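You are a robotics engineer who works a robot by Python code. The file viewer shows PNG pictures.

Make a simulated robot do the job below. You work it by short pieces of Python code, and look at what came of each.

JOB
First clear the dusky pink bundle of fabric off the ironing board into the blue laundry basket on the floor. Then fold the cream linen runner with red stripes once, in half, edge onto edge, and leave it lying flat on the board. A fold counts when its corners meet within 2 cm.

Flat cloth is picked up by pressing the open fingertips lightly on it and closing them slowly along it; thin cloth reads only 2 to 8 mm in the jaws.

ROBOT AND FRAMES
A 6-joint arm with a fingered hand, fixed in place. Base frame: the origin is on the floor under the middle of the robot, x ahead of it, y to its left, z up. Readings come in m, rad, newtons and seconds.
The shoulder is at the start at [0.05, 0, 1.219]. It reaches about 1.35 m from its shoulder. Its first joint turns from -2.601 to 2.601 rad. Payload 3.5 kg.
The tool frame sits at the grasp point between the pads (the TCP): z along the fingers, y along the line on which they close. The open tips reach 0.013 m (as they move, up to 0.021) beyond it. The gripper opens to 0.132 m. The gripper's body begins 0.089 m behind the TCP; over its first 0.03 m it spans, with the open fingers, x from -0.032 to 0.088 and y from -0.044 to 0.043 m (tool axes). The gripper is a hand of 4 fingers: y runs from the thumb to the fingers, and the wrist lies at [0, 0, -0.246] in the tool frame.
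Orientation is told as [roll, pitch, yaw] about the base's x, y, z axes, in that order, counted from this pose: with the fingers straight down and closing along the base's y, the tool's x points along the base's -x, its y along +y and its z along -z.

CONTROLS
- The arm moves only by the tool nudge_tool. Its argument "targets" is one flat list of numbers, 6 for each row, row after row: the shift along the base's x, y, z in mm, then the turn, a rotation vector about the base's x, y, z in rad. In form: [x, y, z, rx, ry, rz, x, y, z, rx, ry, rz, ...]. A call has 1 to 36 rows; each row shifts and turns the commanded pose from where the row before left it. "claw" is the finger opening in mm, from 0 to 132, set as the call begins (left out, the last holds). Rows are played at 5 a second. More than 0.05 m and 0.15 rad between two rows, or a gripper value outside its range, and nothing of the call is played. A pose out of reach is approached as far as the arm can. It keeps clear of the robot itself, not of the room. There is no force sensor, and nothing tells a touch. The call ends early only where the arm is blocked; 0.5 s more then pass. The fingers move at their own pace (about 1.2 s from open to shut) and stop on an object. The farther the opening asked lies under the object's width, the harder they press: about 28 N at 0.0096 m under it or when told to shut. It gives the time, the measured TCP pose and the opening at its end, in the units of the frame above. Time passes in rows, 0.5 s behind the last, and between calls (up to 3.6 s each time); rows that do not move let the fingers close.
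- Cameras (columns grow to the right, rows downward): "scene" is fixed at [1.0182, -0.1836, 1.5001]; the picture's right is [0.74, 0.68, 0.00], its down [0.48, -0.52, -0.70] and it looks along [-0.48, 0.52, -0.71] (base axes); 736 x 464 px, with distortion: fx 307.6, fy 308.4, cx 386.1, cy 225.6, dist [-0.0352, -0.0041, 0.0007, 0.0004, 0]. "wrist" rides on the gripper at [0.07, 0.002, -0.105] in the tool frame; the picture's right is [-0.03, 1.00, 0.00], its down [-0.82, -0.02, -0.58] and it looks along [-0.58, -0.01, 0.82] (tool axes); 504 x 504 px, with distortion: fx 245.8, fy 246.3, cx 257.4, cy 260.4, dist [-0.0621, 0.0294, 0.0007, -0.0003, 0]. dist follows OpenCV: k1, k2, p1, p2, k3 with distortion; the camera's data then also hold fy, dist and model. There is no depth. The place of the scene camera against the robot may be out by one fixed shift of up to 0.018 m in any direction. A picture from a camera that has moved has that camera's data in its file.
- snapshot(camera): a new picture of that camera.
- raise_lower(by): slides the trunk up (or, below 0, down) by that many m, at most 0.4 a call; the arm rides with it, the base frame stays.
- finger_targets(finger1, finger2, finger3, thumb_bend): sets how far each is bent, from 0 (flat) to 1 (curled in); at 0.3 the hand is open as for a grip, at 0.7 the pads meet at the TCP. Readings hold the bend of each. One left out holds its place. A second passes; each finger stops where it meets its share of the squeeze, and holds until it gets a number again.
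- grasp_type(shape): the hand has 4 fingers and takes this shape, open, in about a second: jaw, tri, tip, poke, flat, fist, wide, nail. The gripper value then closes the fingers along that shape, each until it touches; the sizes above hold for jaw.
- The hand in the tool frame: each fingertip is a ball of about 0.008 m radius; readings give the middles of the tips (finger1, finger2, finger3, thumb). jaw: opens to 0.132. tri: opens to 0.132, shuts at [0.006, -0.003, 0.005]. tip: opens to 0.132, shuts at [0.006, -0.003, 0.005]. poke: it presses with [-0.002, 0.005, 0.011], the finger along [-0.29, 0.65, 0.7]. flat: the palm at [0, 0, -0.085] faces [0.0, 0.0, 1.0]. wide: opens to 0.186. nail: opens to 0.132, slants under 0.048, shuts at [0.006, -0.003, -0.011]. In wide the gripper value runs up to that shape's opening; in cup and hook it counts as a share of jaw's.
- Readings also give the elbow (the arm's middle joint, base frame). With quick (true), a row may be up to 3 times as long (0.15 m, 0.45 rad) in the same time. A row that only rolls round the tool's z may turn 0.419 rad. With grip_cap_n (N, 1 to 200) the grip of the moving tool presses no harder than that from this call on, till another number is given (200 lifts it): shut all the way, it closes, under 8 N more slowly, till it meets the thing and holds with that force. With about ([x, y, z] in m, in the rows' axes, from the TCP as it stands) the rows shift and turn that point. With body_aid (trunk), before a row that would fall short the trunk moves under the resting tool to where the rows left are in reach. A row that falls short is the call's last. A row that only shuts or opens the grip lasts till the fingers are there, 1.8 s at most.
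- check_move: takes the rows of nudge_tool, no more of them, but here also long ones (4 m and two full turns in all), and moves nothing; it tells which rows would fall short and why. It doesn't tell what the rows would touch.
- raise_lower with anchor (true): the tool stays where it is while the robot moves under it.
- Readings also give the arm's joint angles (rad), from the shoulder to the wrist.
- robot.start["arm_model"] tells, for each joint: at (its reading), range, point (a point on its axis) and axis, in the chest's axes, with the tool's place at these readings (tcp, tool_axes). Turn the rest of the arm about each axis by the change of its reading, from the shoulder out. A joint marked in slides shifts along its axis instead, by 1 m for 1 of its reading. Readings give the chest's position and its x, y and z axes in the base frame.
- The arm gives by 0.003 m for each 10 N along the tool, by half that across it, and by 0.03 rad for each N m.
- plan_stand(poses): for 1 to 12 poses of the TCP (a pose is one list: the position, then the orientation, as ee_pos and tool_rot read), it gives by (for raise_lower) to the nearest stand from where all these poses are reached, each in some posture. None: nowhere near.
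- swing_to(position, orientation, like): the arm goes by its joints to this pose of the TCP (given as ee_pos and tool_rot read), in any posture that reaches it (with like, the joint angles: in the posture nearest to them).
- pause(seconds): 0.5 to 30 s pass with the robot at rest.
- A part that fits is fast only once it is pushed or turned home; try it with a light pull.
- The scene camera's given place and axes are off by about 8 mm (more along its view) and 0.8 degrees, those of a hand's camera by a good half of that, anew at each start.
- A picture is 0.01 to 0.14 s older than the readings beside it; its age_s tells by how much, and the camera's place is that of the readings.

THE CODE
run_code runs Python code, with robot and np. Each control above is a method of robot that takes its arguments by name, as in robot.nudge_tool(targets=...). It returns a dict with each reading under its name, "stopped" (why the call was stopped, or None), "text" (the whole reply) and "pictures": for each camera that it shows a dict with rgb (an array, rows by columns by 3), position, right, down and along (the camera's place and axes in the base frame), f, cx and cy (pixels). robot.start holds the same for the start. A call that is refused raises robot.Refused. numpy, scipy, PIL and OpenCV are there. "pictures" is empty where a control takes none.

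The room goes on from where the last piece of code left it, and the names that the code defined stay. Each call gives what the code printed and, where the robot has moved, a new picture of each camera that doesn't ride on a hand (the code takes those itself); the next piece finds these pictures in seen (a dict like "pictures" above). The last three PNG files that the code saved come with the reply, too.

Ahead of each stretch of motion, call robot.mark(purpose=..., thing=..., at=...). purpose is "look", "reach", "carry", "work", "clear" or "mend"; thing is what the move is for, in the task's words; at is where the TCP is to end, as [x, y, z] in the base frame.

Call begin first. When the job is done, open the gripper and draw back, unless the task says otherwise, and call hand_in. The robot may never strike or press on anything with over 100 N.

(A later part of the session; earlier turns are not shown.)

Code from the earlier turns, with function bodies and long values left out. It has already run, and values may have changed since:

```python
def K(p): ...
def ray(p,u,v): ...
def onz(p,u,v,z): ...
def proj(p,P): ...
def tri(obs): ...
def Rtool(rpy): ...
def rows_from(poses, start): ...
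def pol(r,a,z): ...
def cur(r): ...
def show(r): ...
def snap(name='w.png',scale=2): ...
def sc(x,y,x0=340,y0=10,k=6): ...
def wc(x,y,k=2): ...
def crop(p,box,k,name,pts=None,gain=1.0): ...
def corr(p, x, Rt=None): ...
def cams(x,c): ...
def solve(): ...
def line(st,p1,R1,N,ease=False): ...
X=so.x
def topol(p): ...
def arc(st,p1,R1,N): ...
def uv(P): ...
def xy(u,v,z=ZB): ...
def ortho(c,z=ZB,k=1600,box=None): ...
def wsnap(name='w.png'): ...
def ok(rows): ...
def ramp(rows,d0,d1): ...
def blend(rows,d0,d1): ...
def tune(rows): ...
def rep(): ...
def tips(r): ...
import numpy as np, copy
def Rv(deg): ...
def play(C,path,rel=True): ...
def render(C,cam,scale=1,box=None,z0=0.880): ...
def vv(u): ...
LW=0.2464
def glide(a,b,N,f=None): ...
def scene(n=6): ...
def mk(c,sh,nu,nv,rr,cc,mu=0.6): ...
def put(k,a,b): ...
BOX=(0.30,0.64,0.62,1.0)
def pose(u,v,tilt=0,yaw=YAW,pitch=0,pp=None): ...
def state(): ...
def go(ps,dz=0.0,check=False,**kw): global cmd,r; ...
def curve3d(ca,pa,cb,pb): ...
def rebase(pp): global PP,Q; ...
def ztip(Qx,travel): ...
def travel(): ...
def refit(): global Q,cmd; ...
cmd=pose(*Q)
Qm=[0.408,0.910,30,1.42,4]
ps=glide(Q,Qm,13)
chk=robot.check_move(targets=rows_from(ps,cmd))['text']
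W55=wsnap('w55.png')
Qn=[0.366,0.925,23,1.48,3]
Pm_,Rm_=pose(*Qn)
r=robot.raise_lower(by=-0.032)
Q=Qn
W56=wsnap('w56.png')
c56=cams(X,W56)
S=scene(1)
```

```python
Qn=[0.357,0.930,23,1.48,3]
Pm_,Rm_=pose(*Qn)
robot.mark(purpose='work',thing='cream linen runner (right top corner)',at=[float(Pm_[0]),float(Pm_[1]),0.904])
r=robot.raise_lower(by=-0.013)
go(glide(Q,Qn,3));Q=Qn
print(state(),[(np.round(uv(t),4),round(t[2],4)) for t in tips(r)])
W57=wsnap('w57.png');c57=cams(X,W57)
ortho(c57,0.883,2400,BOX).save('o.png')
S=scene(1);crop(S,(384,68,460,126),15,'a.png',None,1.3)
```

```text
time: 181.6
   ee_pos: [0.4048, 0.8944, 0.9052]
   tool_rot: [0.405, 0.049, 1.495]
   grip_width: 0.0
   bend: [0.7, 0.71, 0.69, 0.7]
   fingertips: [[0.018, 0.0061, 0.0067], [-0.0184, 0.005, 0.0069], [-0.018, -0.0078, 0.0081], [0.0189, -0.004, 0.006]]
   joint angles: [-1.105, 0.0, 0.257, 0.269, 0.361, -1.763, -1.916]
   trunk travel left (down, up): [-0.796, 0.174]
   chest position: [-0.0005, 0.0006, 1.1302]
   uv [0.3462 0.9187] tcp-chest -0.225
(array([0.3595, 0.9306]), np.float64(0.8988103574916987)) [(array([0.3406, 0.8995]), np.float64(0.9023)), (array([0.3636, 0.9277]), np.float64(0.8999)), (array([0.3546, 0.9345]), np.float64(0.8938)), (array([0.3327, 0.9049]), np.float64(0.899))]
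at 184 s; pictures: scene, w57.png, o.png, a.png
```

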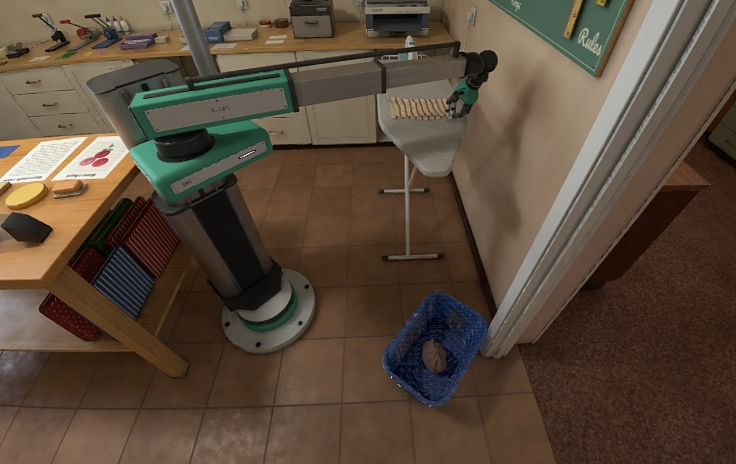

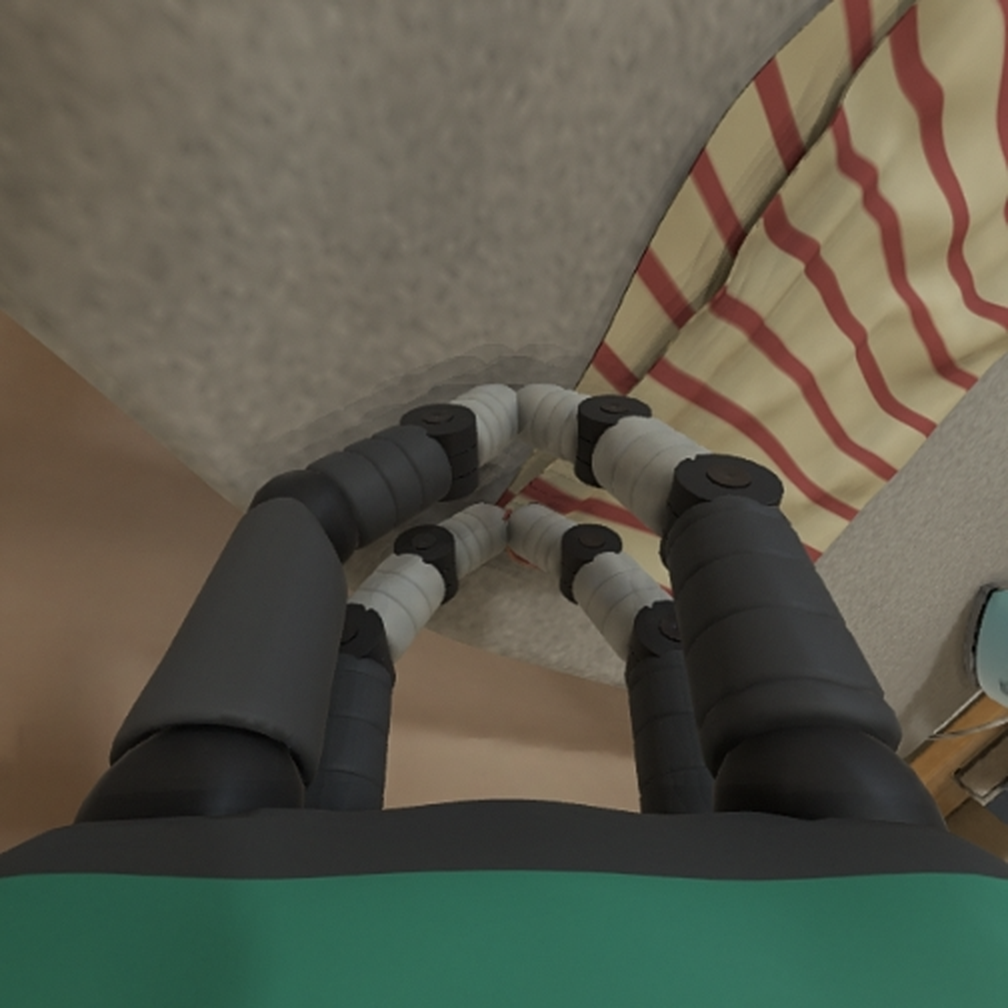

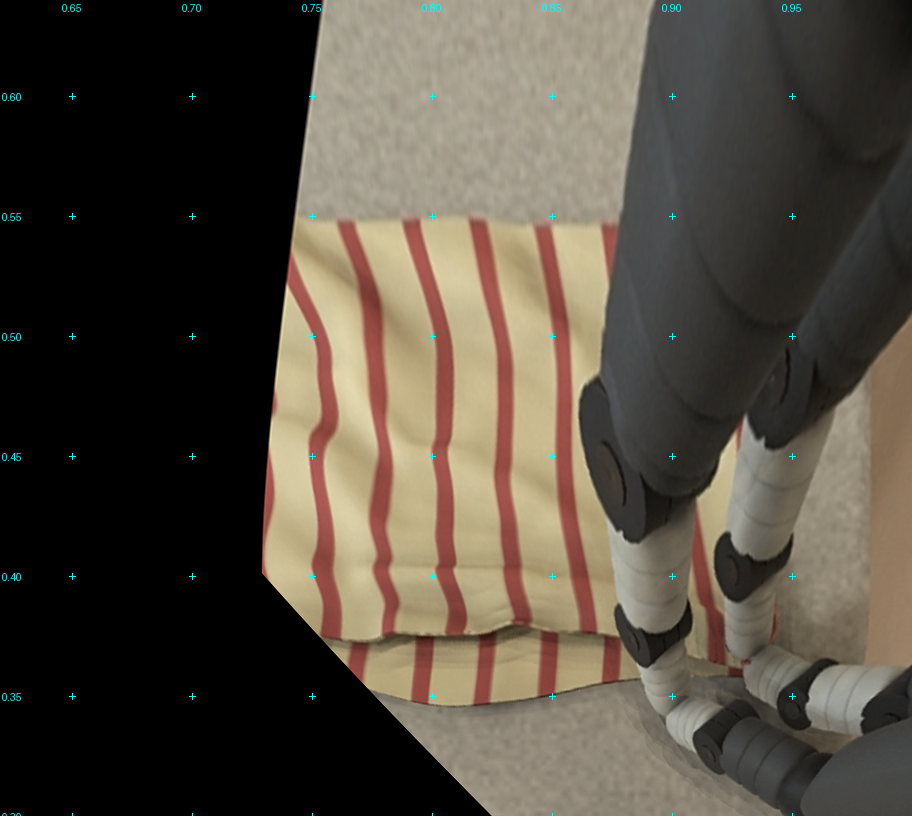

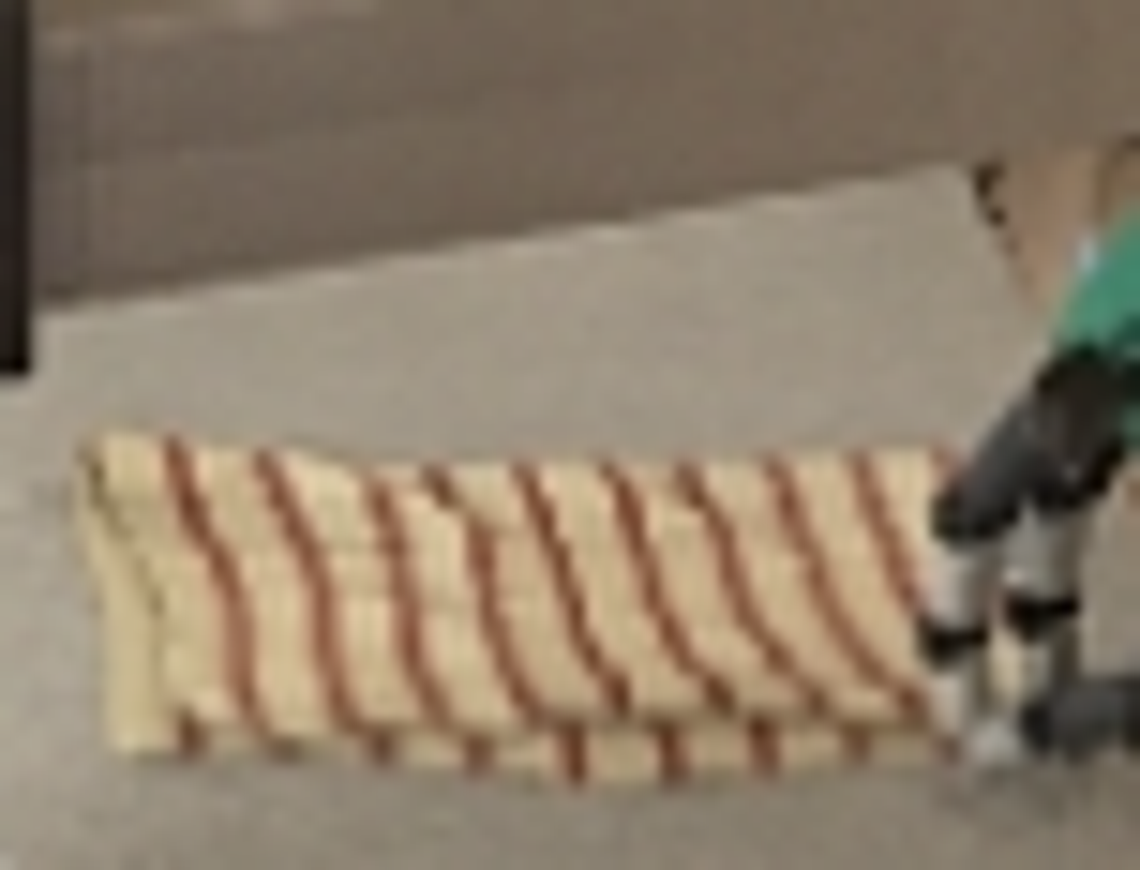

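```python
Qo=[0.345,0.940,24.5,1.48,3];Qo2=[0.335,0.946,30,1.45,3]
Pm_,Rm_=pose(*Qo2)
robot.mark(purpose='clear',thing='cream linen runner (right top corner)',at=[float(Pm_[0]),float(Pm_[1]),0.96])
go([pose(*Q)]*2+glide(Q,Qo,3)+glide(Qo,Qo2,2),claw=16,grip_cap_n=200);Q=Qo2
print(state())
W58=wsnap('w58.png');c58=cams(X,W58)
r=robot.raise_lower(by=0.04)
W59=wsnap('w59.png');c59=cams(X,W59)
ortho(c59,0.883,2400,BOX).save('o.png')
Sb=scene();crop(Sb,(384,78,460,136),15,'a.png',None,1.3)
```

```text
time: 186.9
   ee_pos: [0.4336, 0.8891, 0.9168]
   tool_rot: [0.524, 0.045, 1.475]
   grip_width: 0.0155
   bend: [0.65, 0.65, 0.65, 0.66]
   fingertips: [[0.0183, 0.0159, 0.005], [-0.0179, 0.0165, 0.0045], [-0.018, -0.0157, 0.006], [0.0196, -0.0165, 0.0049]]
   joint angles: [-1.052, 0.0, 0.265, 0.278, 0.469, -1.815, -1.925]
   trunk travel left (down, up): [-0.796, 0.174]
   chest position: [-0.0005, 0.0005, 1.1302]
   uv [0.3221 0.9353] tcp-chest -0.2134
(array([0.3357, 0.9471]), np.float64(0.9108005840136689))
at 188 s; pictures: scene, w59.png, o.png, a.png
```

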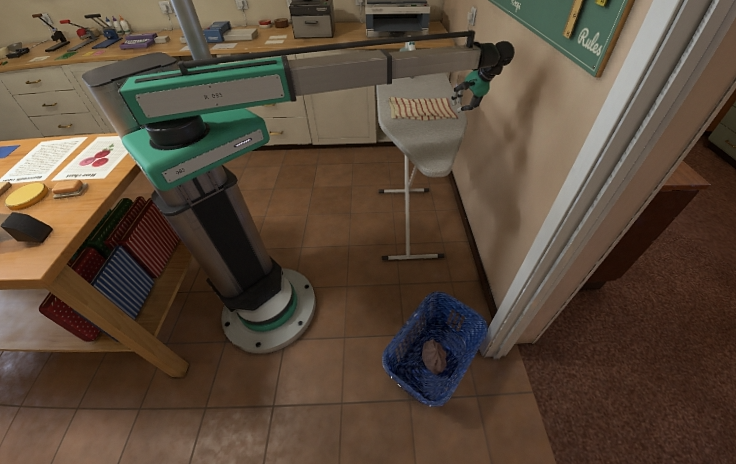

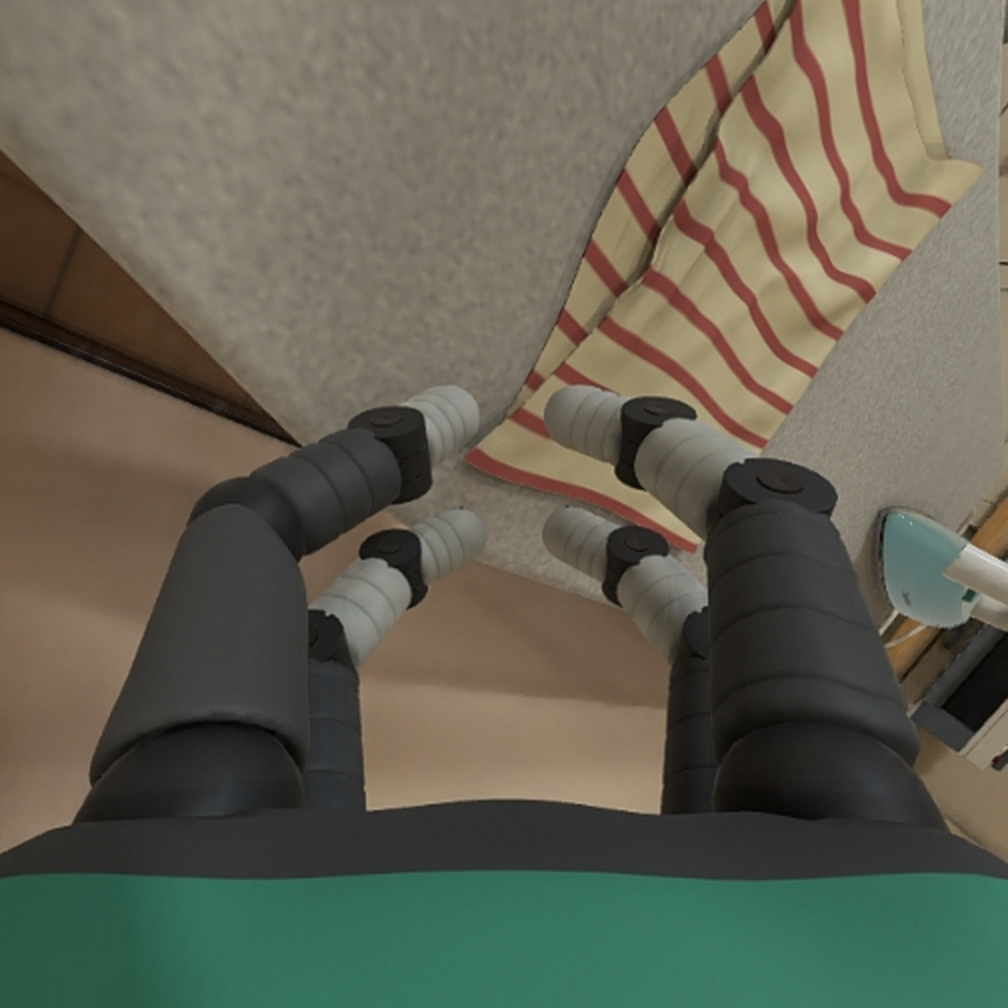

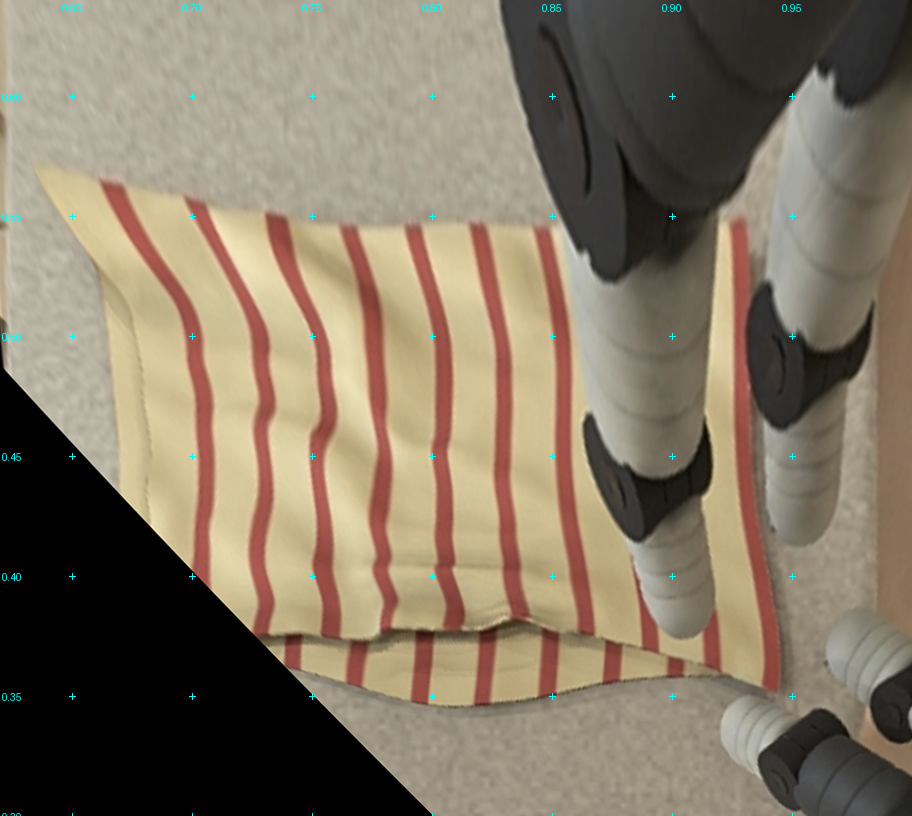

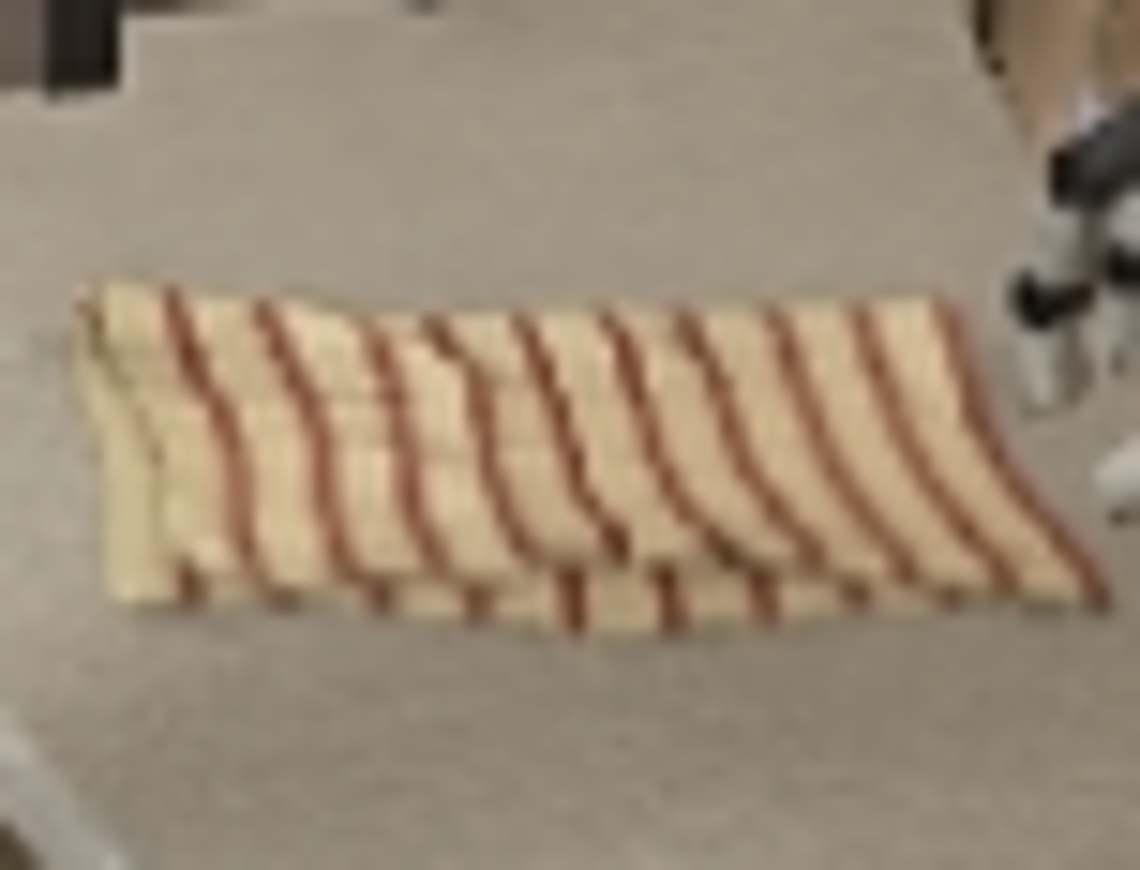

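```python
Qh=[0.378,0.690,16,0.2,8]
Pm_,Rm_=pose(*Qh)
print(ztip(Qh,travel()))
ps=glide(Q,Qh,14)
chk=robot.check_move(targets=rows_from(ps,cmd))['text'];print(chk)
robot.mark(purpose='reach',thing='cream linen runner (left top corner)',at=[float(Pm_[0]),float(Pm_[1]),0.93])
go(ps,check=not chk.startswith('every row'),claw=36);Q=Qh
print(state())
W60=wsnap('w60.png');c60=cams(X,W60)
ortho(c60,0.883,2400,BOX).save('o.png')
```

```text
0.928230661091276
every row is in reach
fingertips at the last pose, as now bent (base frame): [[0.183, 0.763, 0.938], [0.217, 0.771, 0.933], [0.223, 0.741, 0.925], [0.187, 0.733, 0.929]]
   time: 191.2
   ee_pos: [0.2033, 0.7507, 0.9369]
   tool_rot: [0.284, 0.131, 0.237]
   grip_width: 0.036
   bend: [0.59, 0.59, 0.59, 0.59]
   fingertips: [[0.0173, 0.0258, 0.0053], [-0.0181, 0.0259, 0.0051], [-0.0179, -0.0266, 0.0055], [0.0193, -0.0261, 0.0052]]
   joint angles: [-1.29, 0.0, 0.113, 0.126, 0.255, -1.391, -0.522]
   trunk travel left (down, up): [-0.836, 0.134]
   chest position: [-0.0001, 0.0, 1.1704]
   uv [0.3871 0.6746] tcp-chest -0.2335
(array([0.3796, 0.69  ]), np.float64(0.9288384345827229))
at 191 s; pictures: scene, w60.png, o.png
```

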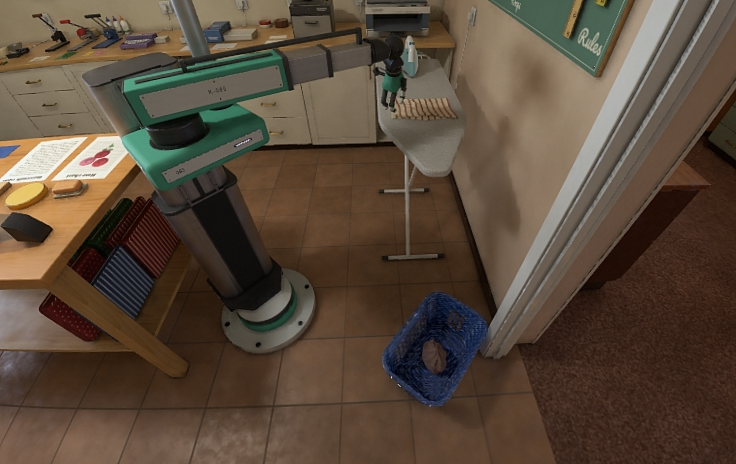

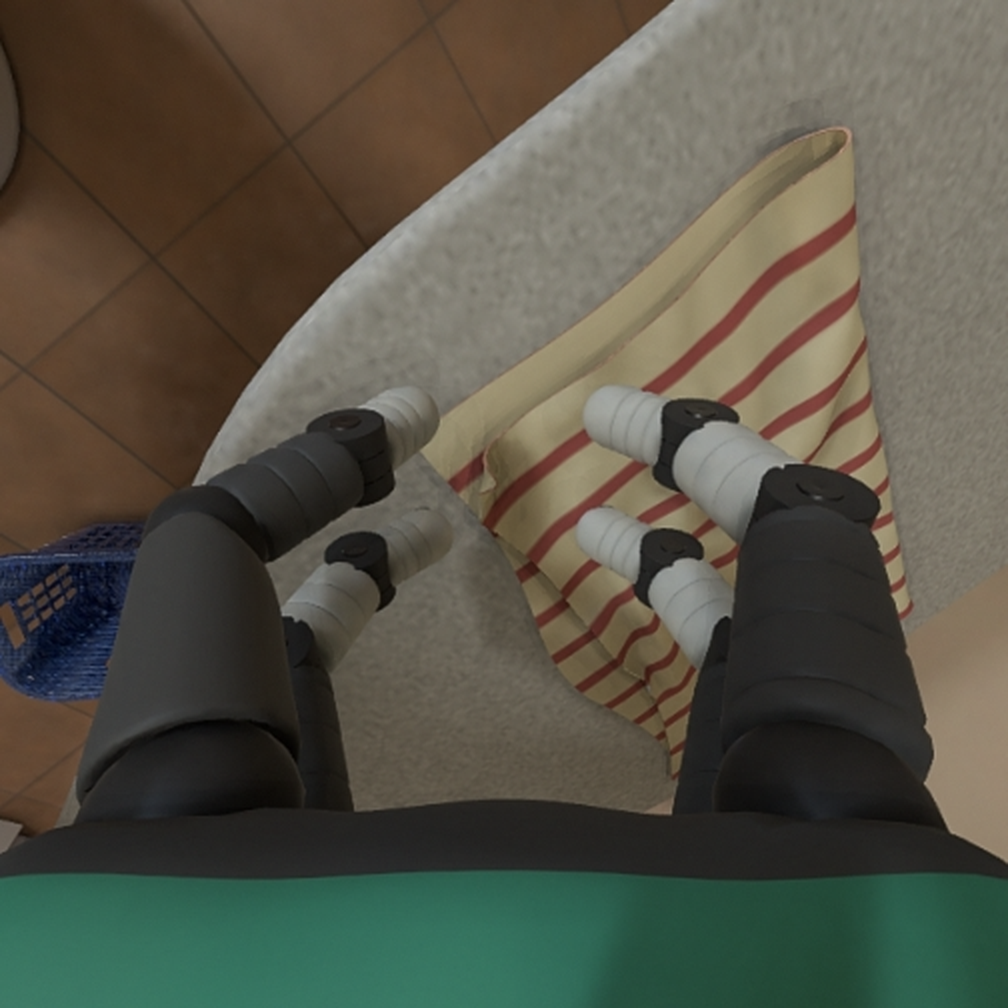

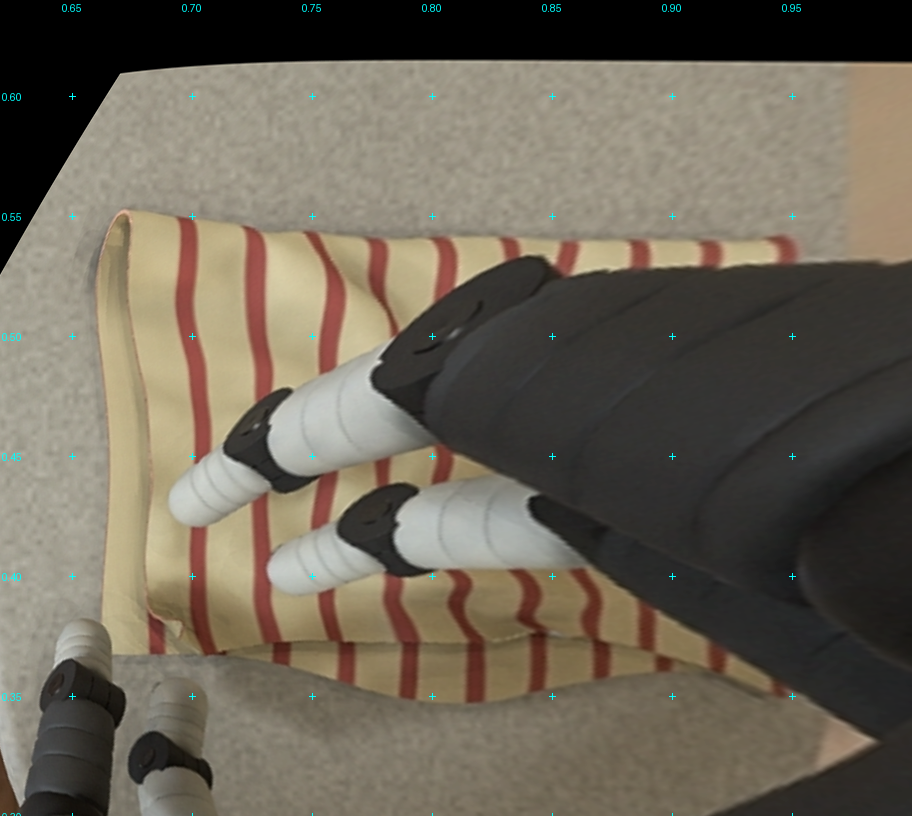

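```python
crop(W60,(205,195,285,285),12,'c.png',None,1.4)
crop(Sb,(386,104,410,124),45,'a.png',None,1.3)
print(uv(c60['position']),c60['position'][2])
```

```text
[0.3895 0.6119] 1.0504060567137736
at 191 s; pictures: c.png, a.png
```

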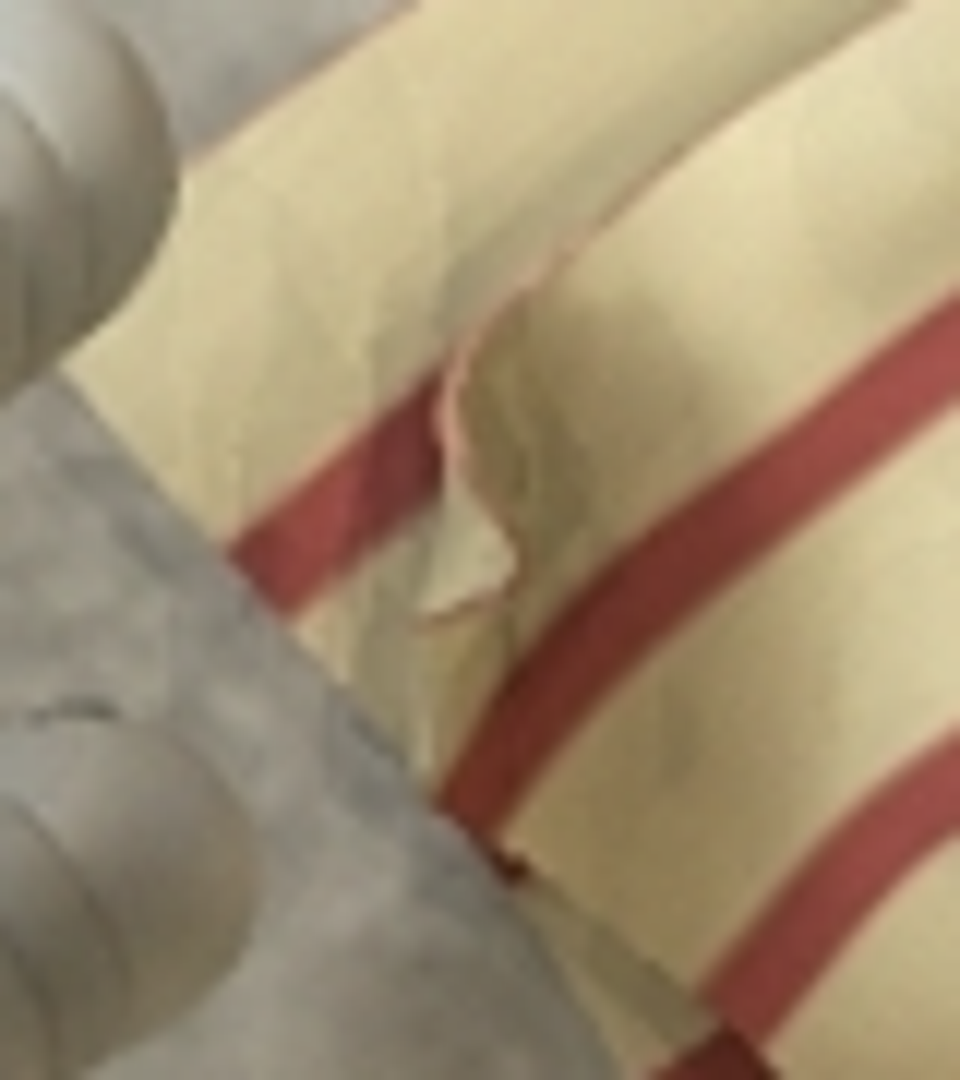

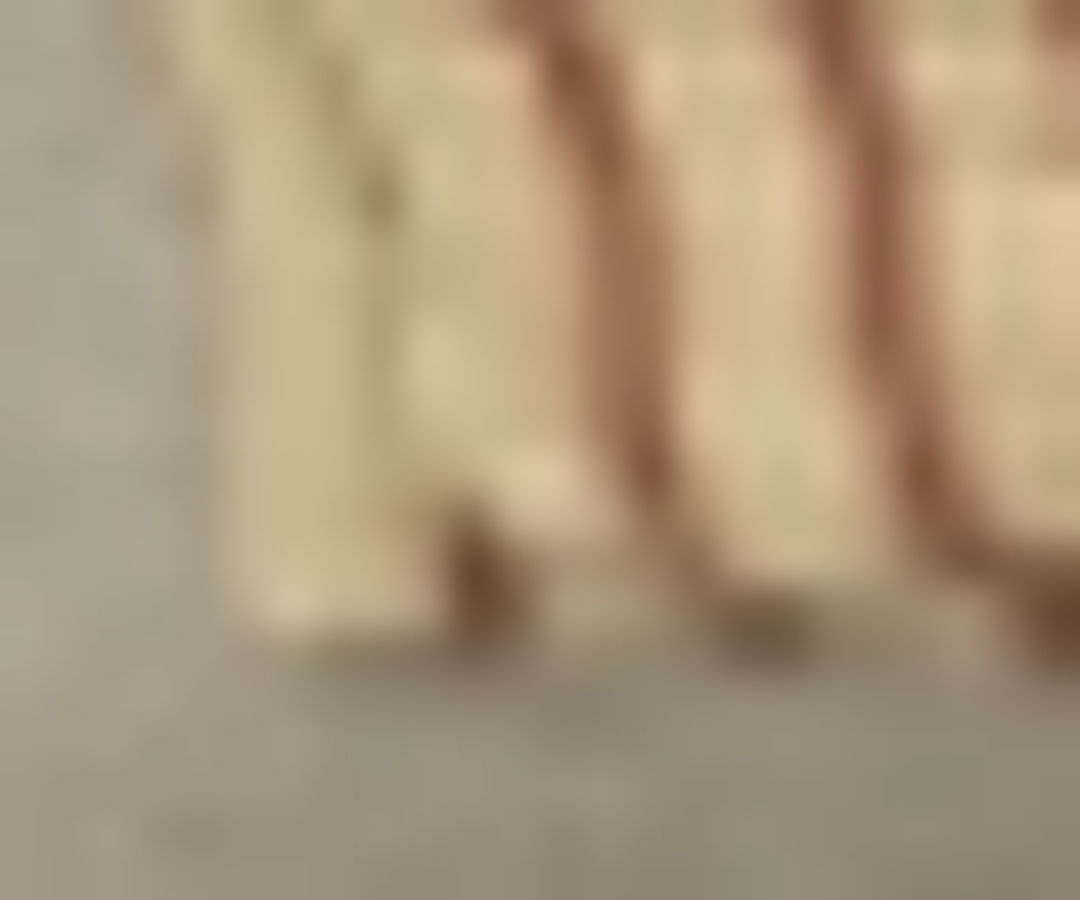

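```python
Qh=[0.376,0.687,5,0.15,8]
print(ztip(Qh,travel()))
go(glide(Q,Qh,3),claw=26);Q=Qh
print(state())
W61=wsnap('w61.png');c61=cams(X,W61)
crop(W61,(215,195,295,285),12,'c.png',None,1.4)
```

```text
0.9194118674427947
   time: 192.3
   ee_pos: [0.2026, 0.7491, 0.9281]
   tool_rot: [0.09, 0.136, 0.162]
   grip_width: 0.0256
   bend: [0.62, 0.62, 0.63, 0.63]
   fingertips: [[0.0178, 0.0212, 0.0056], [-0.0179, 0.0211, 0.0042], [-0.0181, -0.0203, 0.0052], [0.0188, -0.0211, 0.0052]]
   joint angles: [-1.318, 0.0, 0.133, 0.145, 0.162, -1.545, -0.412]
   trunk travel left (down, up): [-0.836, 0.134]
   chest position: [-0.0001, -0.0001, 1.17]
   uv [0.3864 0.6729] tcp-chest -0.2419
(array([0.3769, 0.6871]), np.float64(0.919739001292508))
at 192 s; pictures: scene, w61.png, c.png
```

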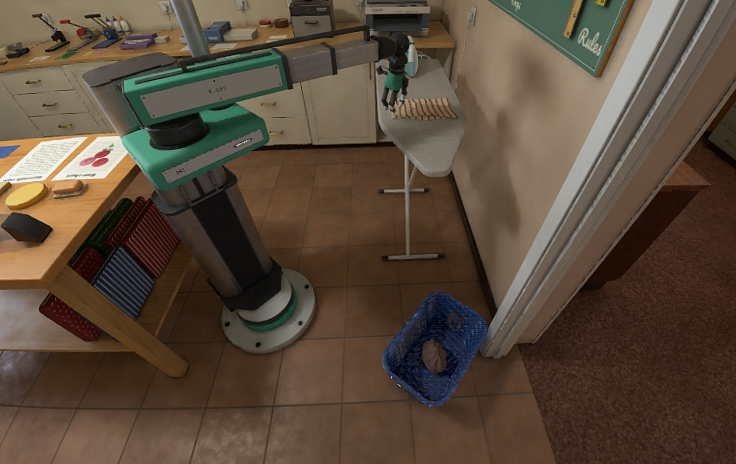

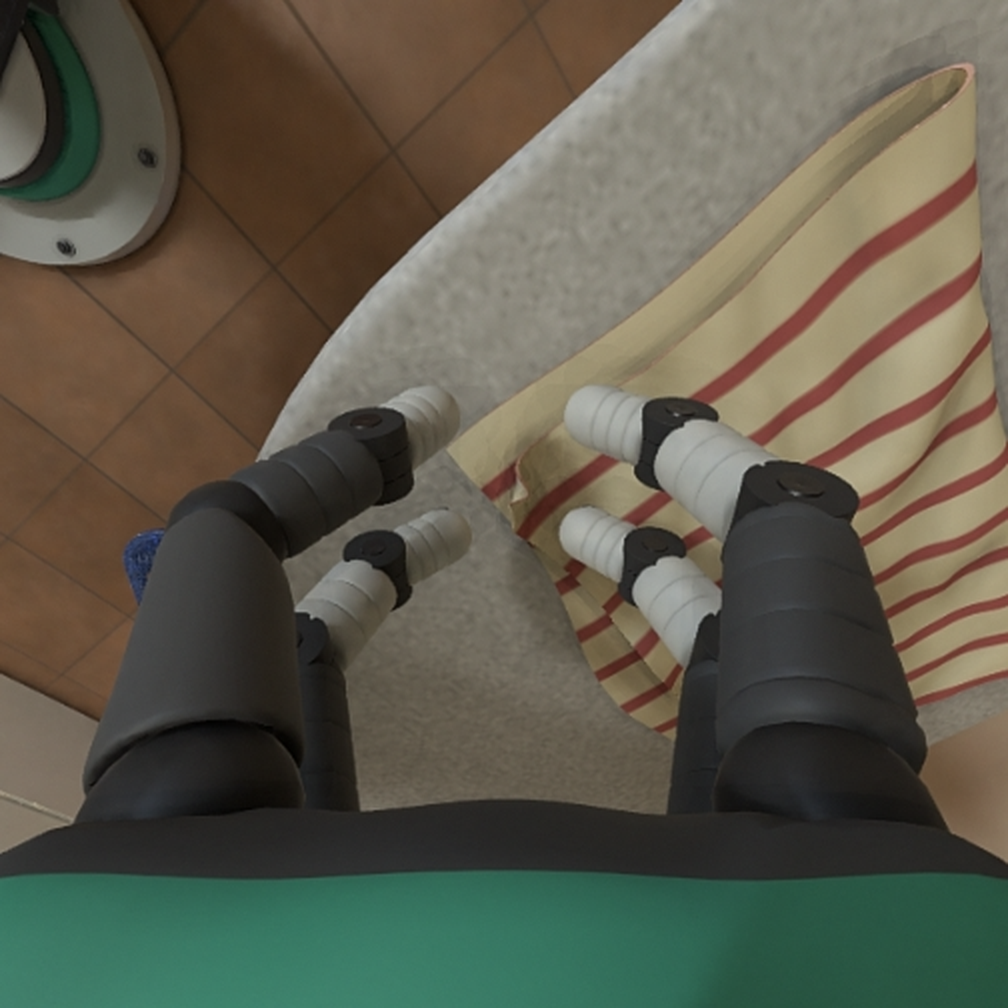

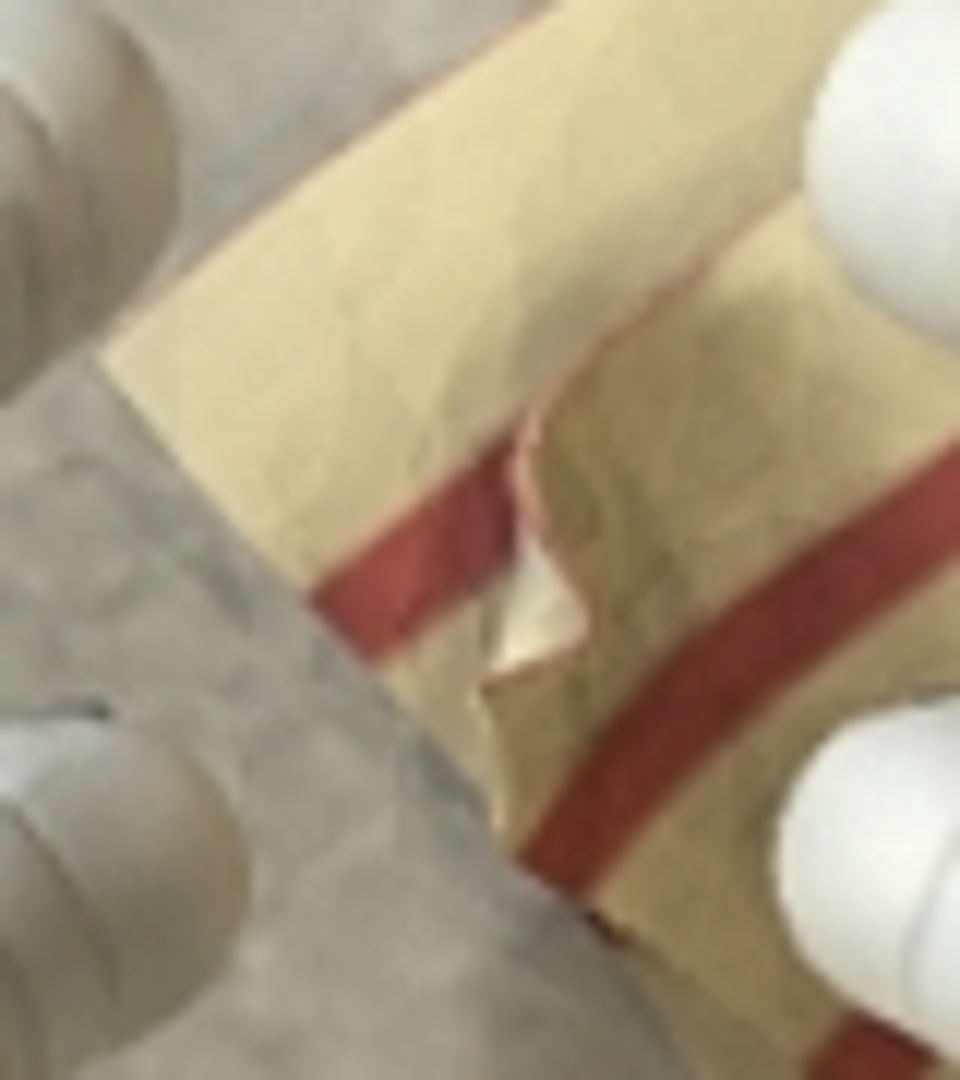

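```python
for nm,a,b in (('vertex',(518,572),(590,640)),('hem kink',(418,622),(480,685)),('hem stripe L',(438,803),(517,862)),('hem stripe R',(490,845),(577,898)),('bottom stripe L',(225,553),(308,603)),('bottom stripe R',(288,618),(372,665))):
    P_,res=tri([(c60,*sc(*a,205,195,12)),(c61,*sc(*b,215,195,12))]);print(nm,np.round(uv(P_),4),round(P_[2],4),res)
print('NL',uv(onz(c61,*sc(97,353,215,195,12),0.880)))
for p_ in ((525,440),(600,345),(700,270)):
    print(p_,[(z,np.round(uv(onz(c61,*sc(*p_,215,195,12),z)),4)) for z in (0.883,0.887,0.891)])
P_,res=tri([(c60,*wc(848,130)),(c61,*wc(970,66))]);print('fold left end',np.round(uv(P_),4),round(P_[2],4),res)
print(uv(c61['position']),c61['position'][2])
```

```text
vertex [0.3809 0.6938] 0.8873 [array([ 0., -0.]), array([0., 0.])]
hem kink [0.3744 0.6915] 0.8888 [array([-0. , -0.2]), array([0. , 0.2])]
hem stripe L [0.3673 0.7055] 0.8829 [array([-0.1, -0.3]), array([0.1, 0.4])]
hem stripe R [0.3678 0.7118] 0.8802 [array([-0.2, -0.6]), array([0.2, 0.7])]
bottom stripe L [0.3665 0.6856] 0.8758 [array([-0. , -0.1]), array([0. , 0.1])]
bottom stripe R [0.367  0.6916] 0.8762 [array([-0.1, -0.4]), array([0.1, 0.4])]
NL [0.3682 0.6638]
(525, 440) [(0.883, array([0.3848, 0.6829])), (0.887, array([0.3855, 0.6814])), (0.891, array([0.3861, 0.68  ]))]
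(600, 345) [(0.883, array([0.3918, 0.6809])), (0.887, array([0.3922, 0.6795])), (0.891, array([0.3927, 0.6781]))]
(700, 270) [(0.883, array([0.3989, 0.6809])), (0.887, array([0.3992, 0.6795])), (0.891, array([0.3995, 0.6781]))]
fold left end [0.5363 0.6646] 0.8991 [array([ 0.1, -0.2]), array([-0.2,  0.4])]
[0.4105 0.6241] 1.0450315618405042
at 192 s; pictures: none, as the robot has not moved
```

```python
F2=np.array([-0.018,0.021,0.005]);rebase(F2)
Qd=[0.389,0.7015,-13,0.05,18]
ps=glide(Q,Qd,5);T=travel()
for P_,R_ in ps: print([round(T+0.0885+LW+(P_+R_@np.array([-0.018,s,0.005]))[2],4) for s in (-0.021,0.021)])
chk=robot.check_move(targets=rows_from(ps,cmd))['text'];print(chk)
Pm_,Rm_=pose(*Qd)
robot.mark(purpose='reach',thing='cream linen runner (left top corner)',at=[float(Pm_[0]),float(Pm_[1]),0.902])
go(ps);Q=Qd
W62=wsnap('w62.png');c62=cams(X,W62)
crop(W62,(225,195,305,285),12,'b.png',None,1.4)
print(state())
```

```text
[np.float64(0.9194), np.float64(0.921)]
[np.float64(0.9219), np.float64(0.9206)]
[np.float64(0.9265), np.float64(0.922)]
[np.float64(0.9324), np.float64(0.9249)]
[np.float64(0.9372), np.float64(0.9278)]
every row is in reach
fingertips at the last pose, as now bent (base frame): [[0.186, 0.774, 0.938], [0.22, 0.773, 0.928], [0.222, 0.733, 0.937], [0.187, 0.733, 0.948]]
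   time: 193.7
   ee_pos: [0.2066, 0.7533, 0.9422]
   tool_rot: [-0.238, 0.308, -0.022]
   grip_width: 0.0252
   bend: [0.62, 0.62, 0.62, 0.62]
   fingertips: [[0.0178, 0.0212, 0.0056], [-0.0179, 0.0211, 0.0042], [-0.0179, -0.0213, 0.0061], [0.0188, -0.0211, 0.0052]]
   joint angles: [-1.293, 0.0, 0.176, 0.187, 0.239, -1.878, -0.253]
   trunk travel left (down, up): [-0.836, 0.134]
   chest position: [-0.0011, -0.0002, 1.1707]
   uv [0.3866 0.6787] tcp-chest -0.2285
(array([0.3896, 0.7024]), np.float64(0.9273948747315046))
at 194 s; pictures: scene, w62.png, b.png
```

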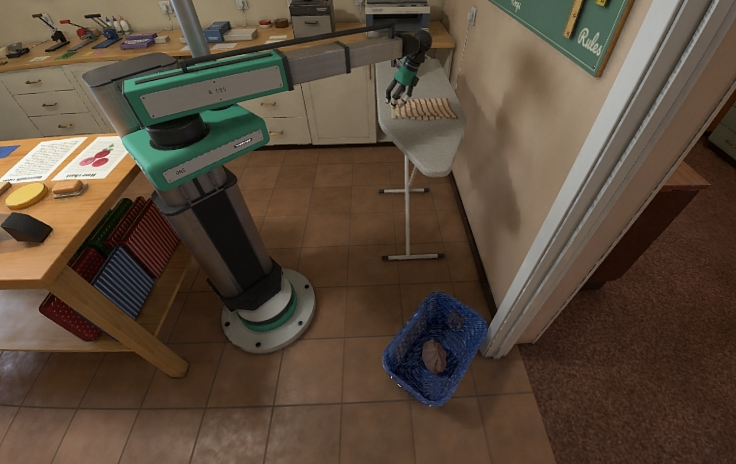

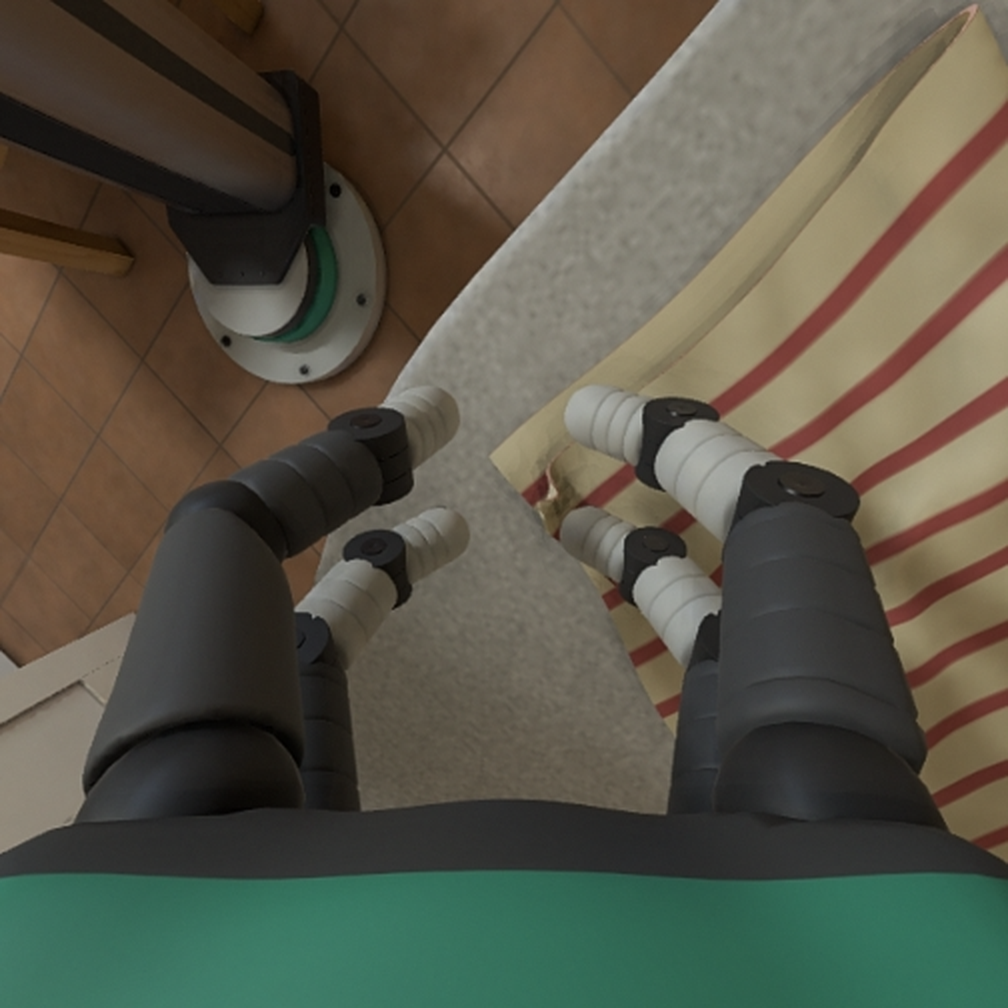

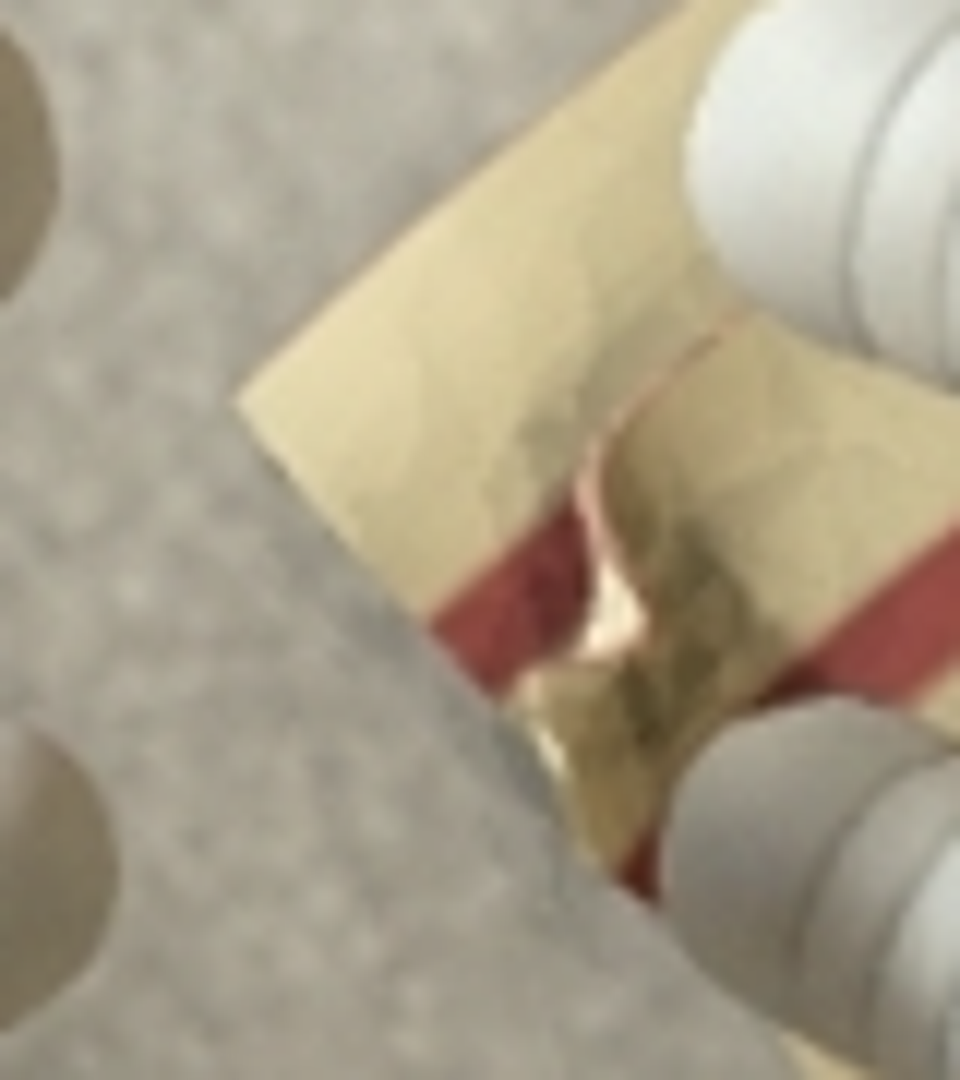

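```python
for nm,a,b,c_ in (('vertex',(518,572),(590,640),(650,632)),('hem kink',(418,622),(480,685),(520,680)),('bottom stripe L',(225,553),(308,603),(430,630)),('bottom stripe R',(288,618),(372,665),(492,695))):
    P_,res=tri([(c60,*sc(*a,205,195,12)),(c61,*sc(*b,215,195,12)),(c62,*sc(*c_,225,195,12))]);print(nm,np.round(uv(P_),4),round(P_[2],4),res)
P_,res=tri([(c61,*sc(97,353,215,195,12)),(c62,*sc(233,403,225,195,12))]);print('NL',np.round(uv(P_),4),round(P_[2],4),res)
print(uv(c62['position']),c62['position'][2])
```

```text
vertex [0.3814 0.6927] 0.8894 [array([ 0.3, -0.4]), array([-0.1, -0.2]), array([-0.2,  0.6])]
hem kink [0.375  0.6893] 0.8935 [array([ 0.3, -0.2]), array([-0.6,  0.4]), array([ 0.3, -0.2])]
bottom stripe L [0.3673 0.6843] 0.879 [array([ 0.3, -0.4]), array([-0.2, -0. ]), array([-0.1,  0.4])]
bottom stripe R [0.3677 0.6902] 0.8792 [array([ 0.2, -0.6]), array([-0.2,  0.2]), array([-0.1,  0.4])]
NL [0.3677 0.6642] 0.8786 [array([-0.1,  0.1]), array([ 0.1, -0.1])]
[0.4304 0.6756] 1.0641879008083412
at 194 s; pictures: none, as the robot has not moved
```

```python
F3=np.array([-0.018,-0.019,0.005]);rebase(F3)
Qd=[0.3662,0.6765,12,-0.2,15]
ps=glide(Q,Qd,6);T=travel()
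chk=robot.check_move(targets=rows_from(ps,cmd))['text'];print(chk)
Pm_,Rm_=pose(*Qd)
robot.mark(purpose='reach',thing='cream linen runner (left top corner)',at=[float(Pm_[0]),float(Pm_[1]),0.905])
go(ps,claw=22);Q=Qd
print(state(),ztip(Q,travel()))
r=robot.raise_lower(by=float(round(0.8912-0.5*(ztip(Q,travel())+state()[1]),4)));rep()
print(state(),[(np.round(uv(t),4),round(t[2],4)) for t in tips(r)])
W63=wsnap('w63.png');c63=cams(X,W63)
crop(W63,(205,220,305,310),10,'c.png',[proj(c63,xy(0.375,0.6893,0.8935))[0]],1.4)
```

```text
every row is in reach
fingertips at the last pose, as now bent (base frame): [[0.192, 0.782, 0.942], [0.227, 0.777, 0.933], [0.218, 0.737, 0.924], [0.183, 0.742, 0.934]]
   time: 195.3
   ee_pos: [0.2053, 0.7581, 0.9386]
   tool_rot: [0.212, 0.256, -0.144]
   grip_width: 0.0216
   bend: [0.64, 0.63, 0.63, 0.63]
   fingertips: [[0.0176, 0.0184, 0.005], [-0.0179, 0.0194, 0.0048], [-0.0175, -0.0192, 0.0051], [0.0198, -0.019, 0.0055]]
   joint angles: [-1.279, 0.0, 0.119, 0.129, 0.284, -1.396, -0.143]
   trunk travel left (down, up): [-0.836, 0.134]
   chest position: [0.0002, 0.0009, 1.171]
   uv [0.3909 0.6812] tcp-chest -0.2324
(array([0.3683, 0.6763]), np.float64(0.9254457997137097)) 0.9248654871614924
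   time: 196.1
   ee_pos: [0.2072, 0.7592, 0.9034]
   tool_rot: [0.213, 0.258, -0.144]
   grip_width: 0.0216
   bend: [0.64, 0.63, 0.63, 0.63]
   fingertips: [[0.0176, 0.0184, 0.005], [-0.0179, 0.0194, 0.0048], [-0.0175, -0.0192, 0.0051], [0.0198, -0.019, 0.0055]]
   joint angles: [-1.279, 0.0, 0.119, 0.129, 0.284, -1.398, -0.145]
   trunk travel left (down, up): [-0.802, 0.168]
   chest position: [0.0003, -0.0004, 1.1359]
   uv [0.3903 0.6833] tcp-chest -0.2325
(array([0.3677, 0.6784]), np.float64(0.8901985610453746)) [(array([0.4156, 0.6883]), np.float64(0.9069)), (array([0.3885, 0.7096]), np.float64(0.8983)), (array([0.368 , 0.6779]), np.float64(0.8902)), (array([0.3972, 0.6565]), np.float64(0.8994))]
at 196 s; pictures: scene, w63.png, c.png
```

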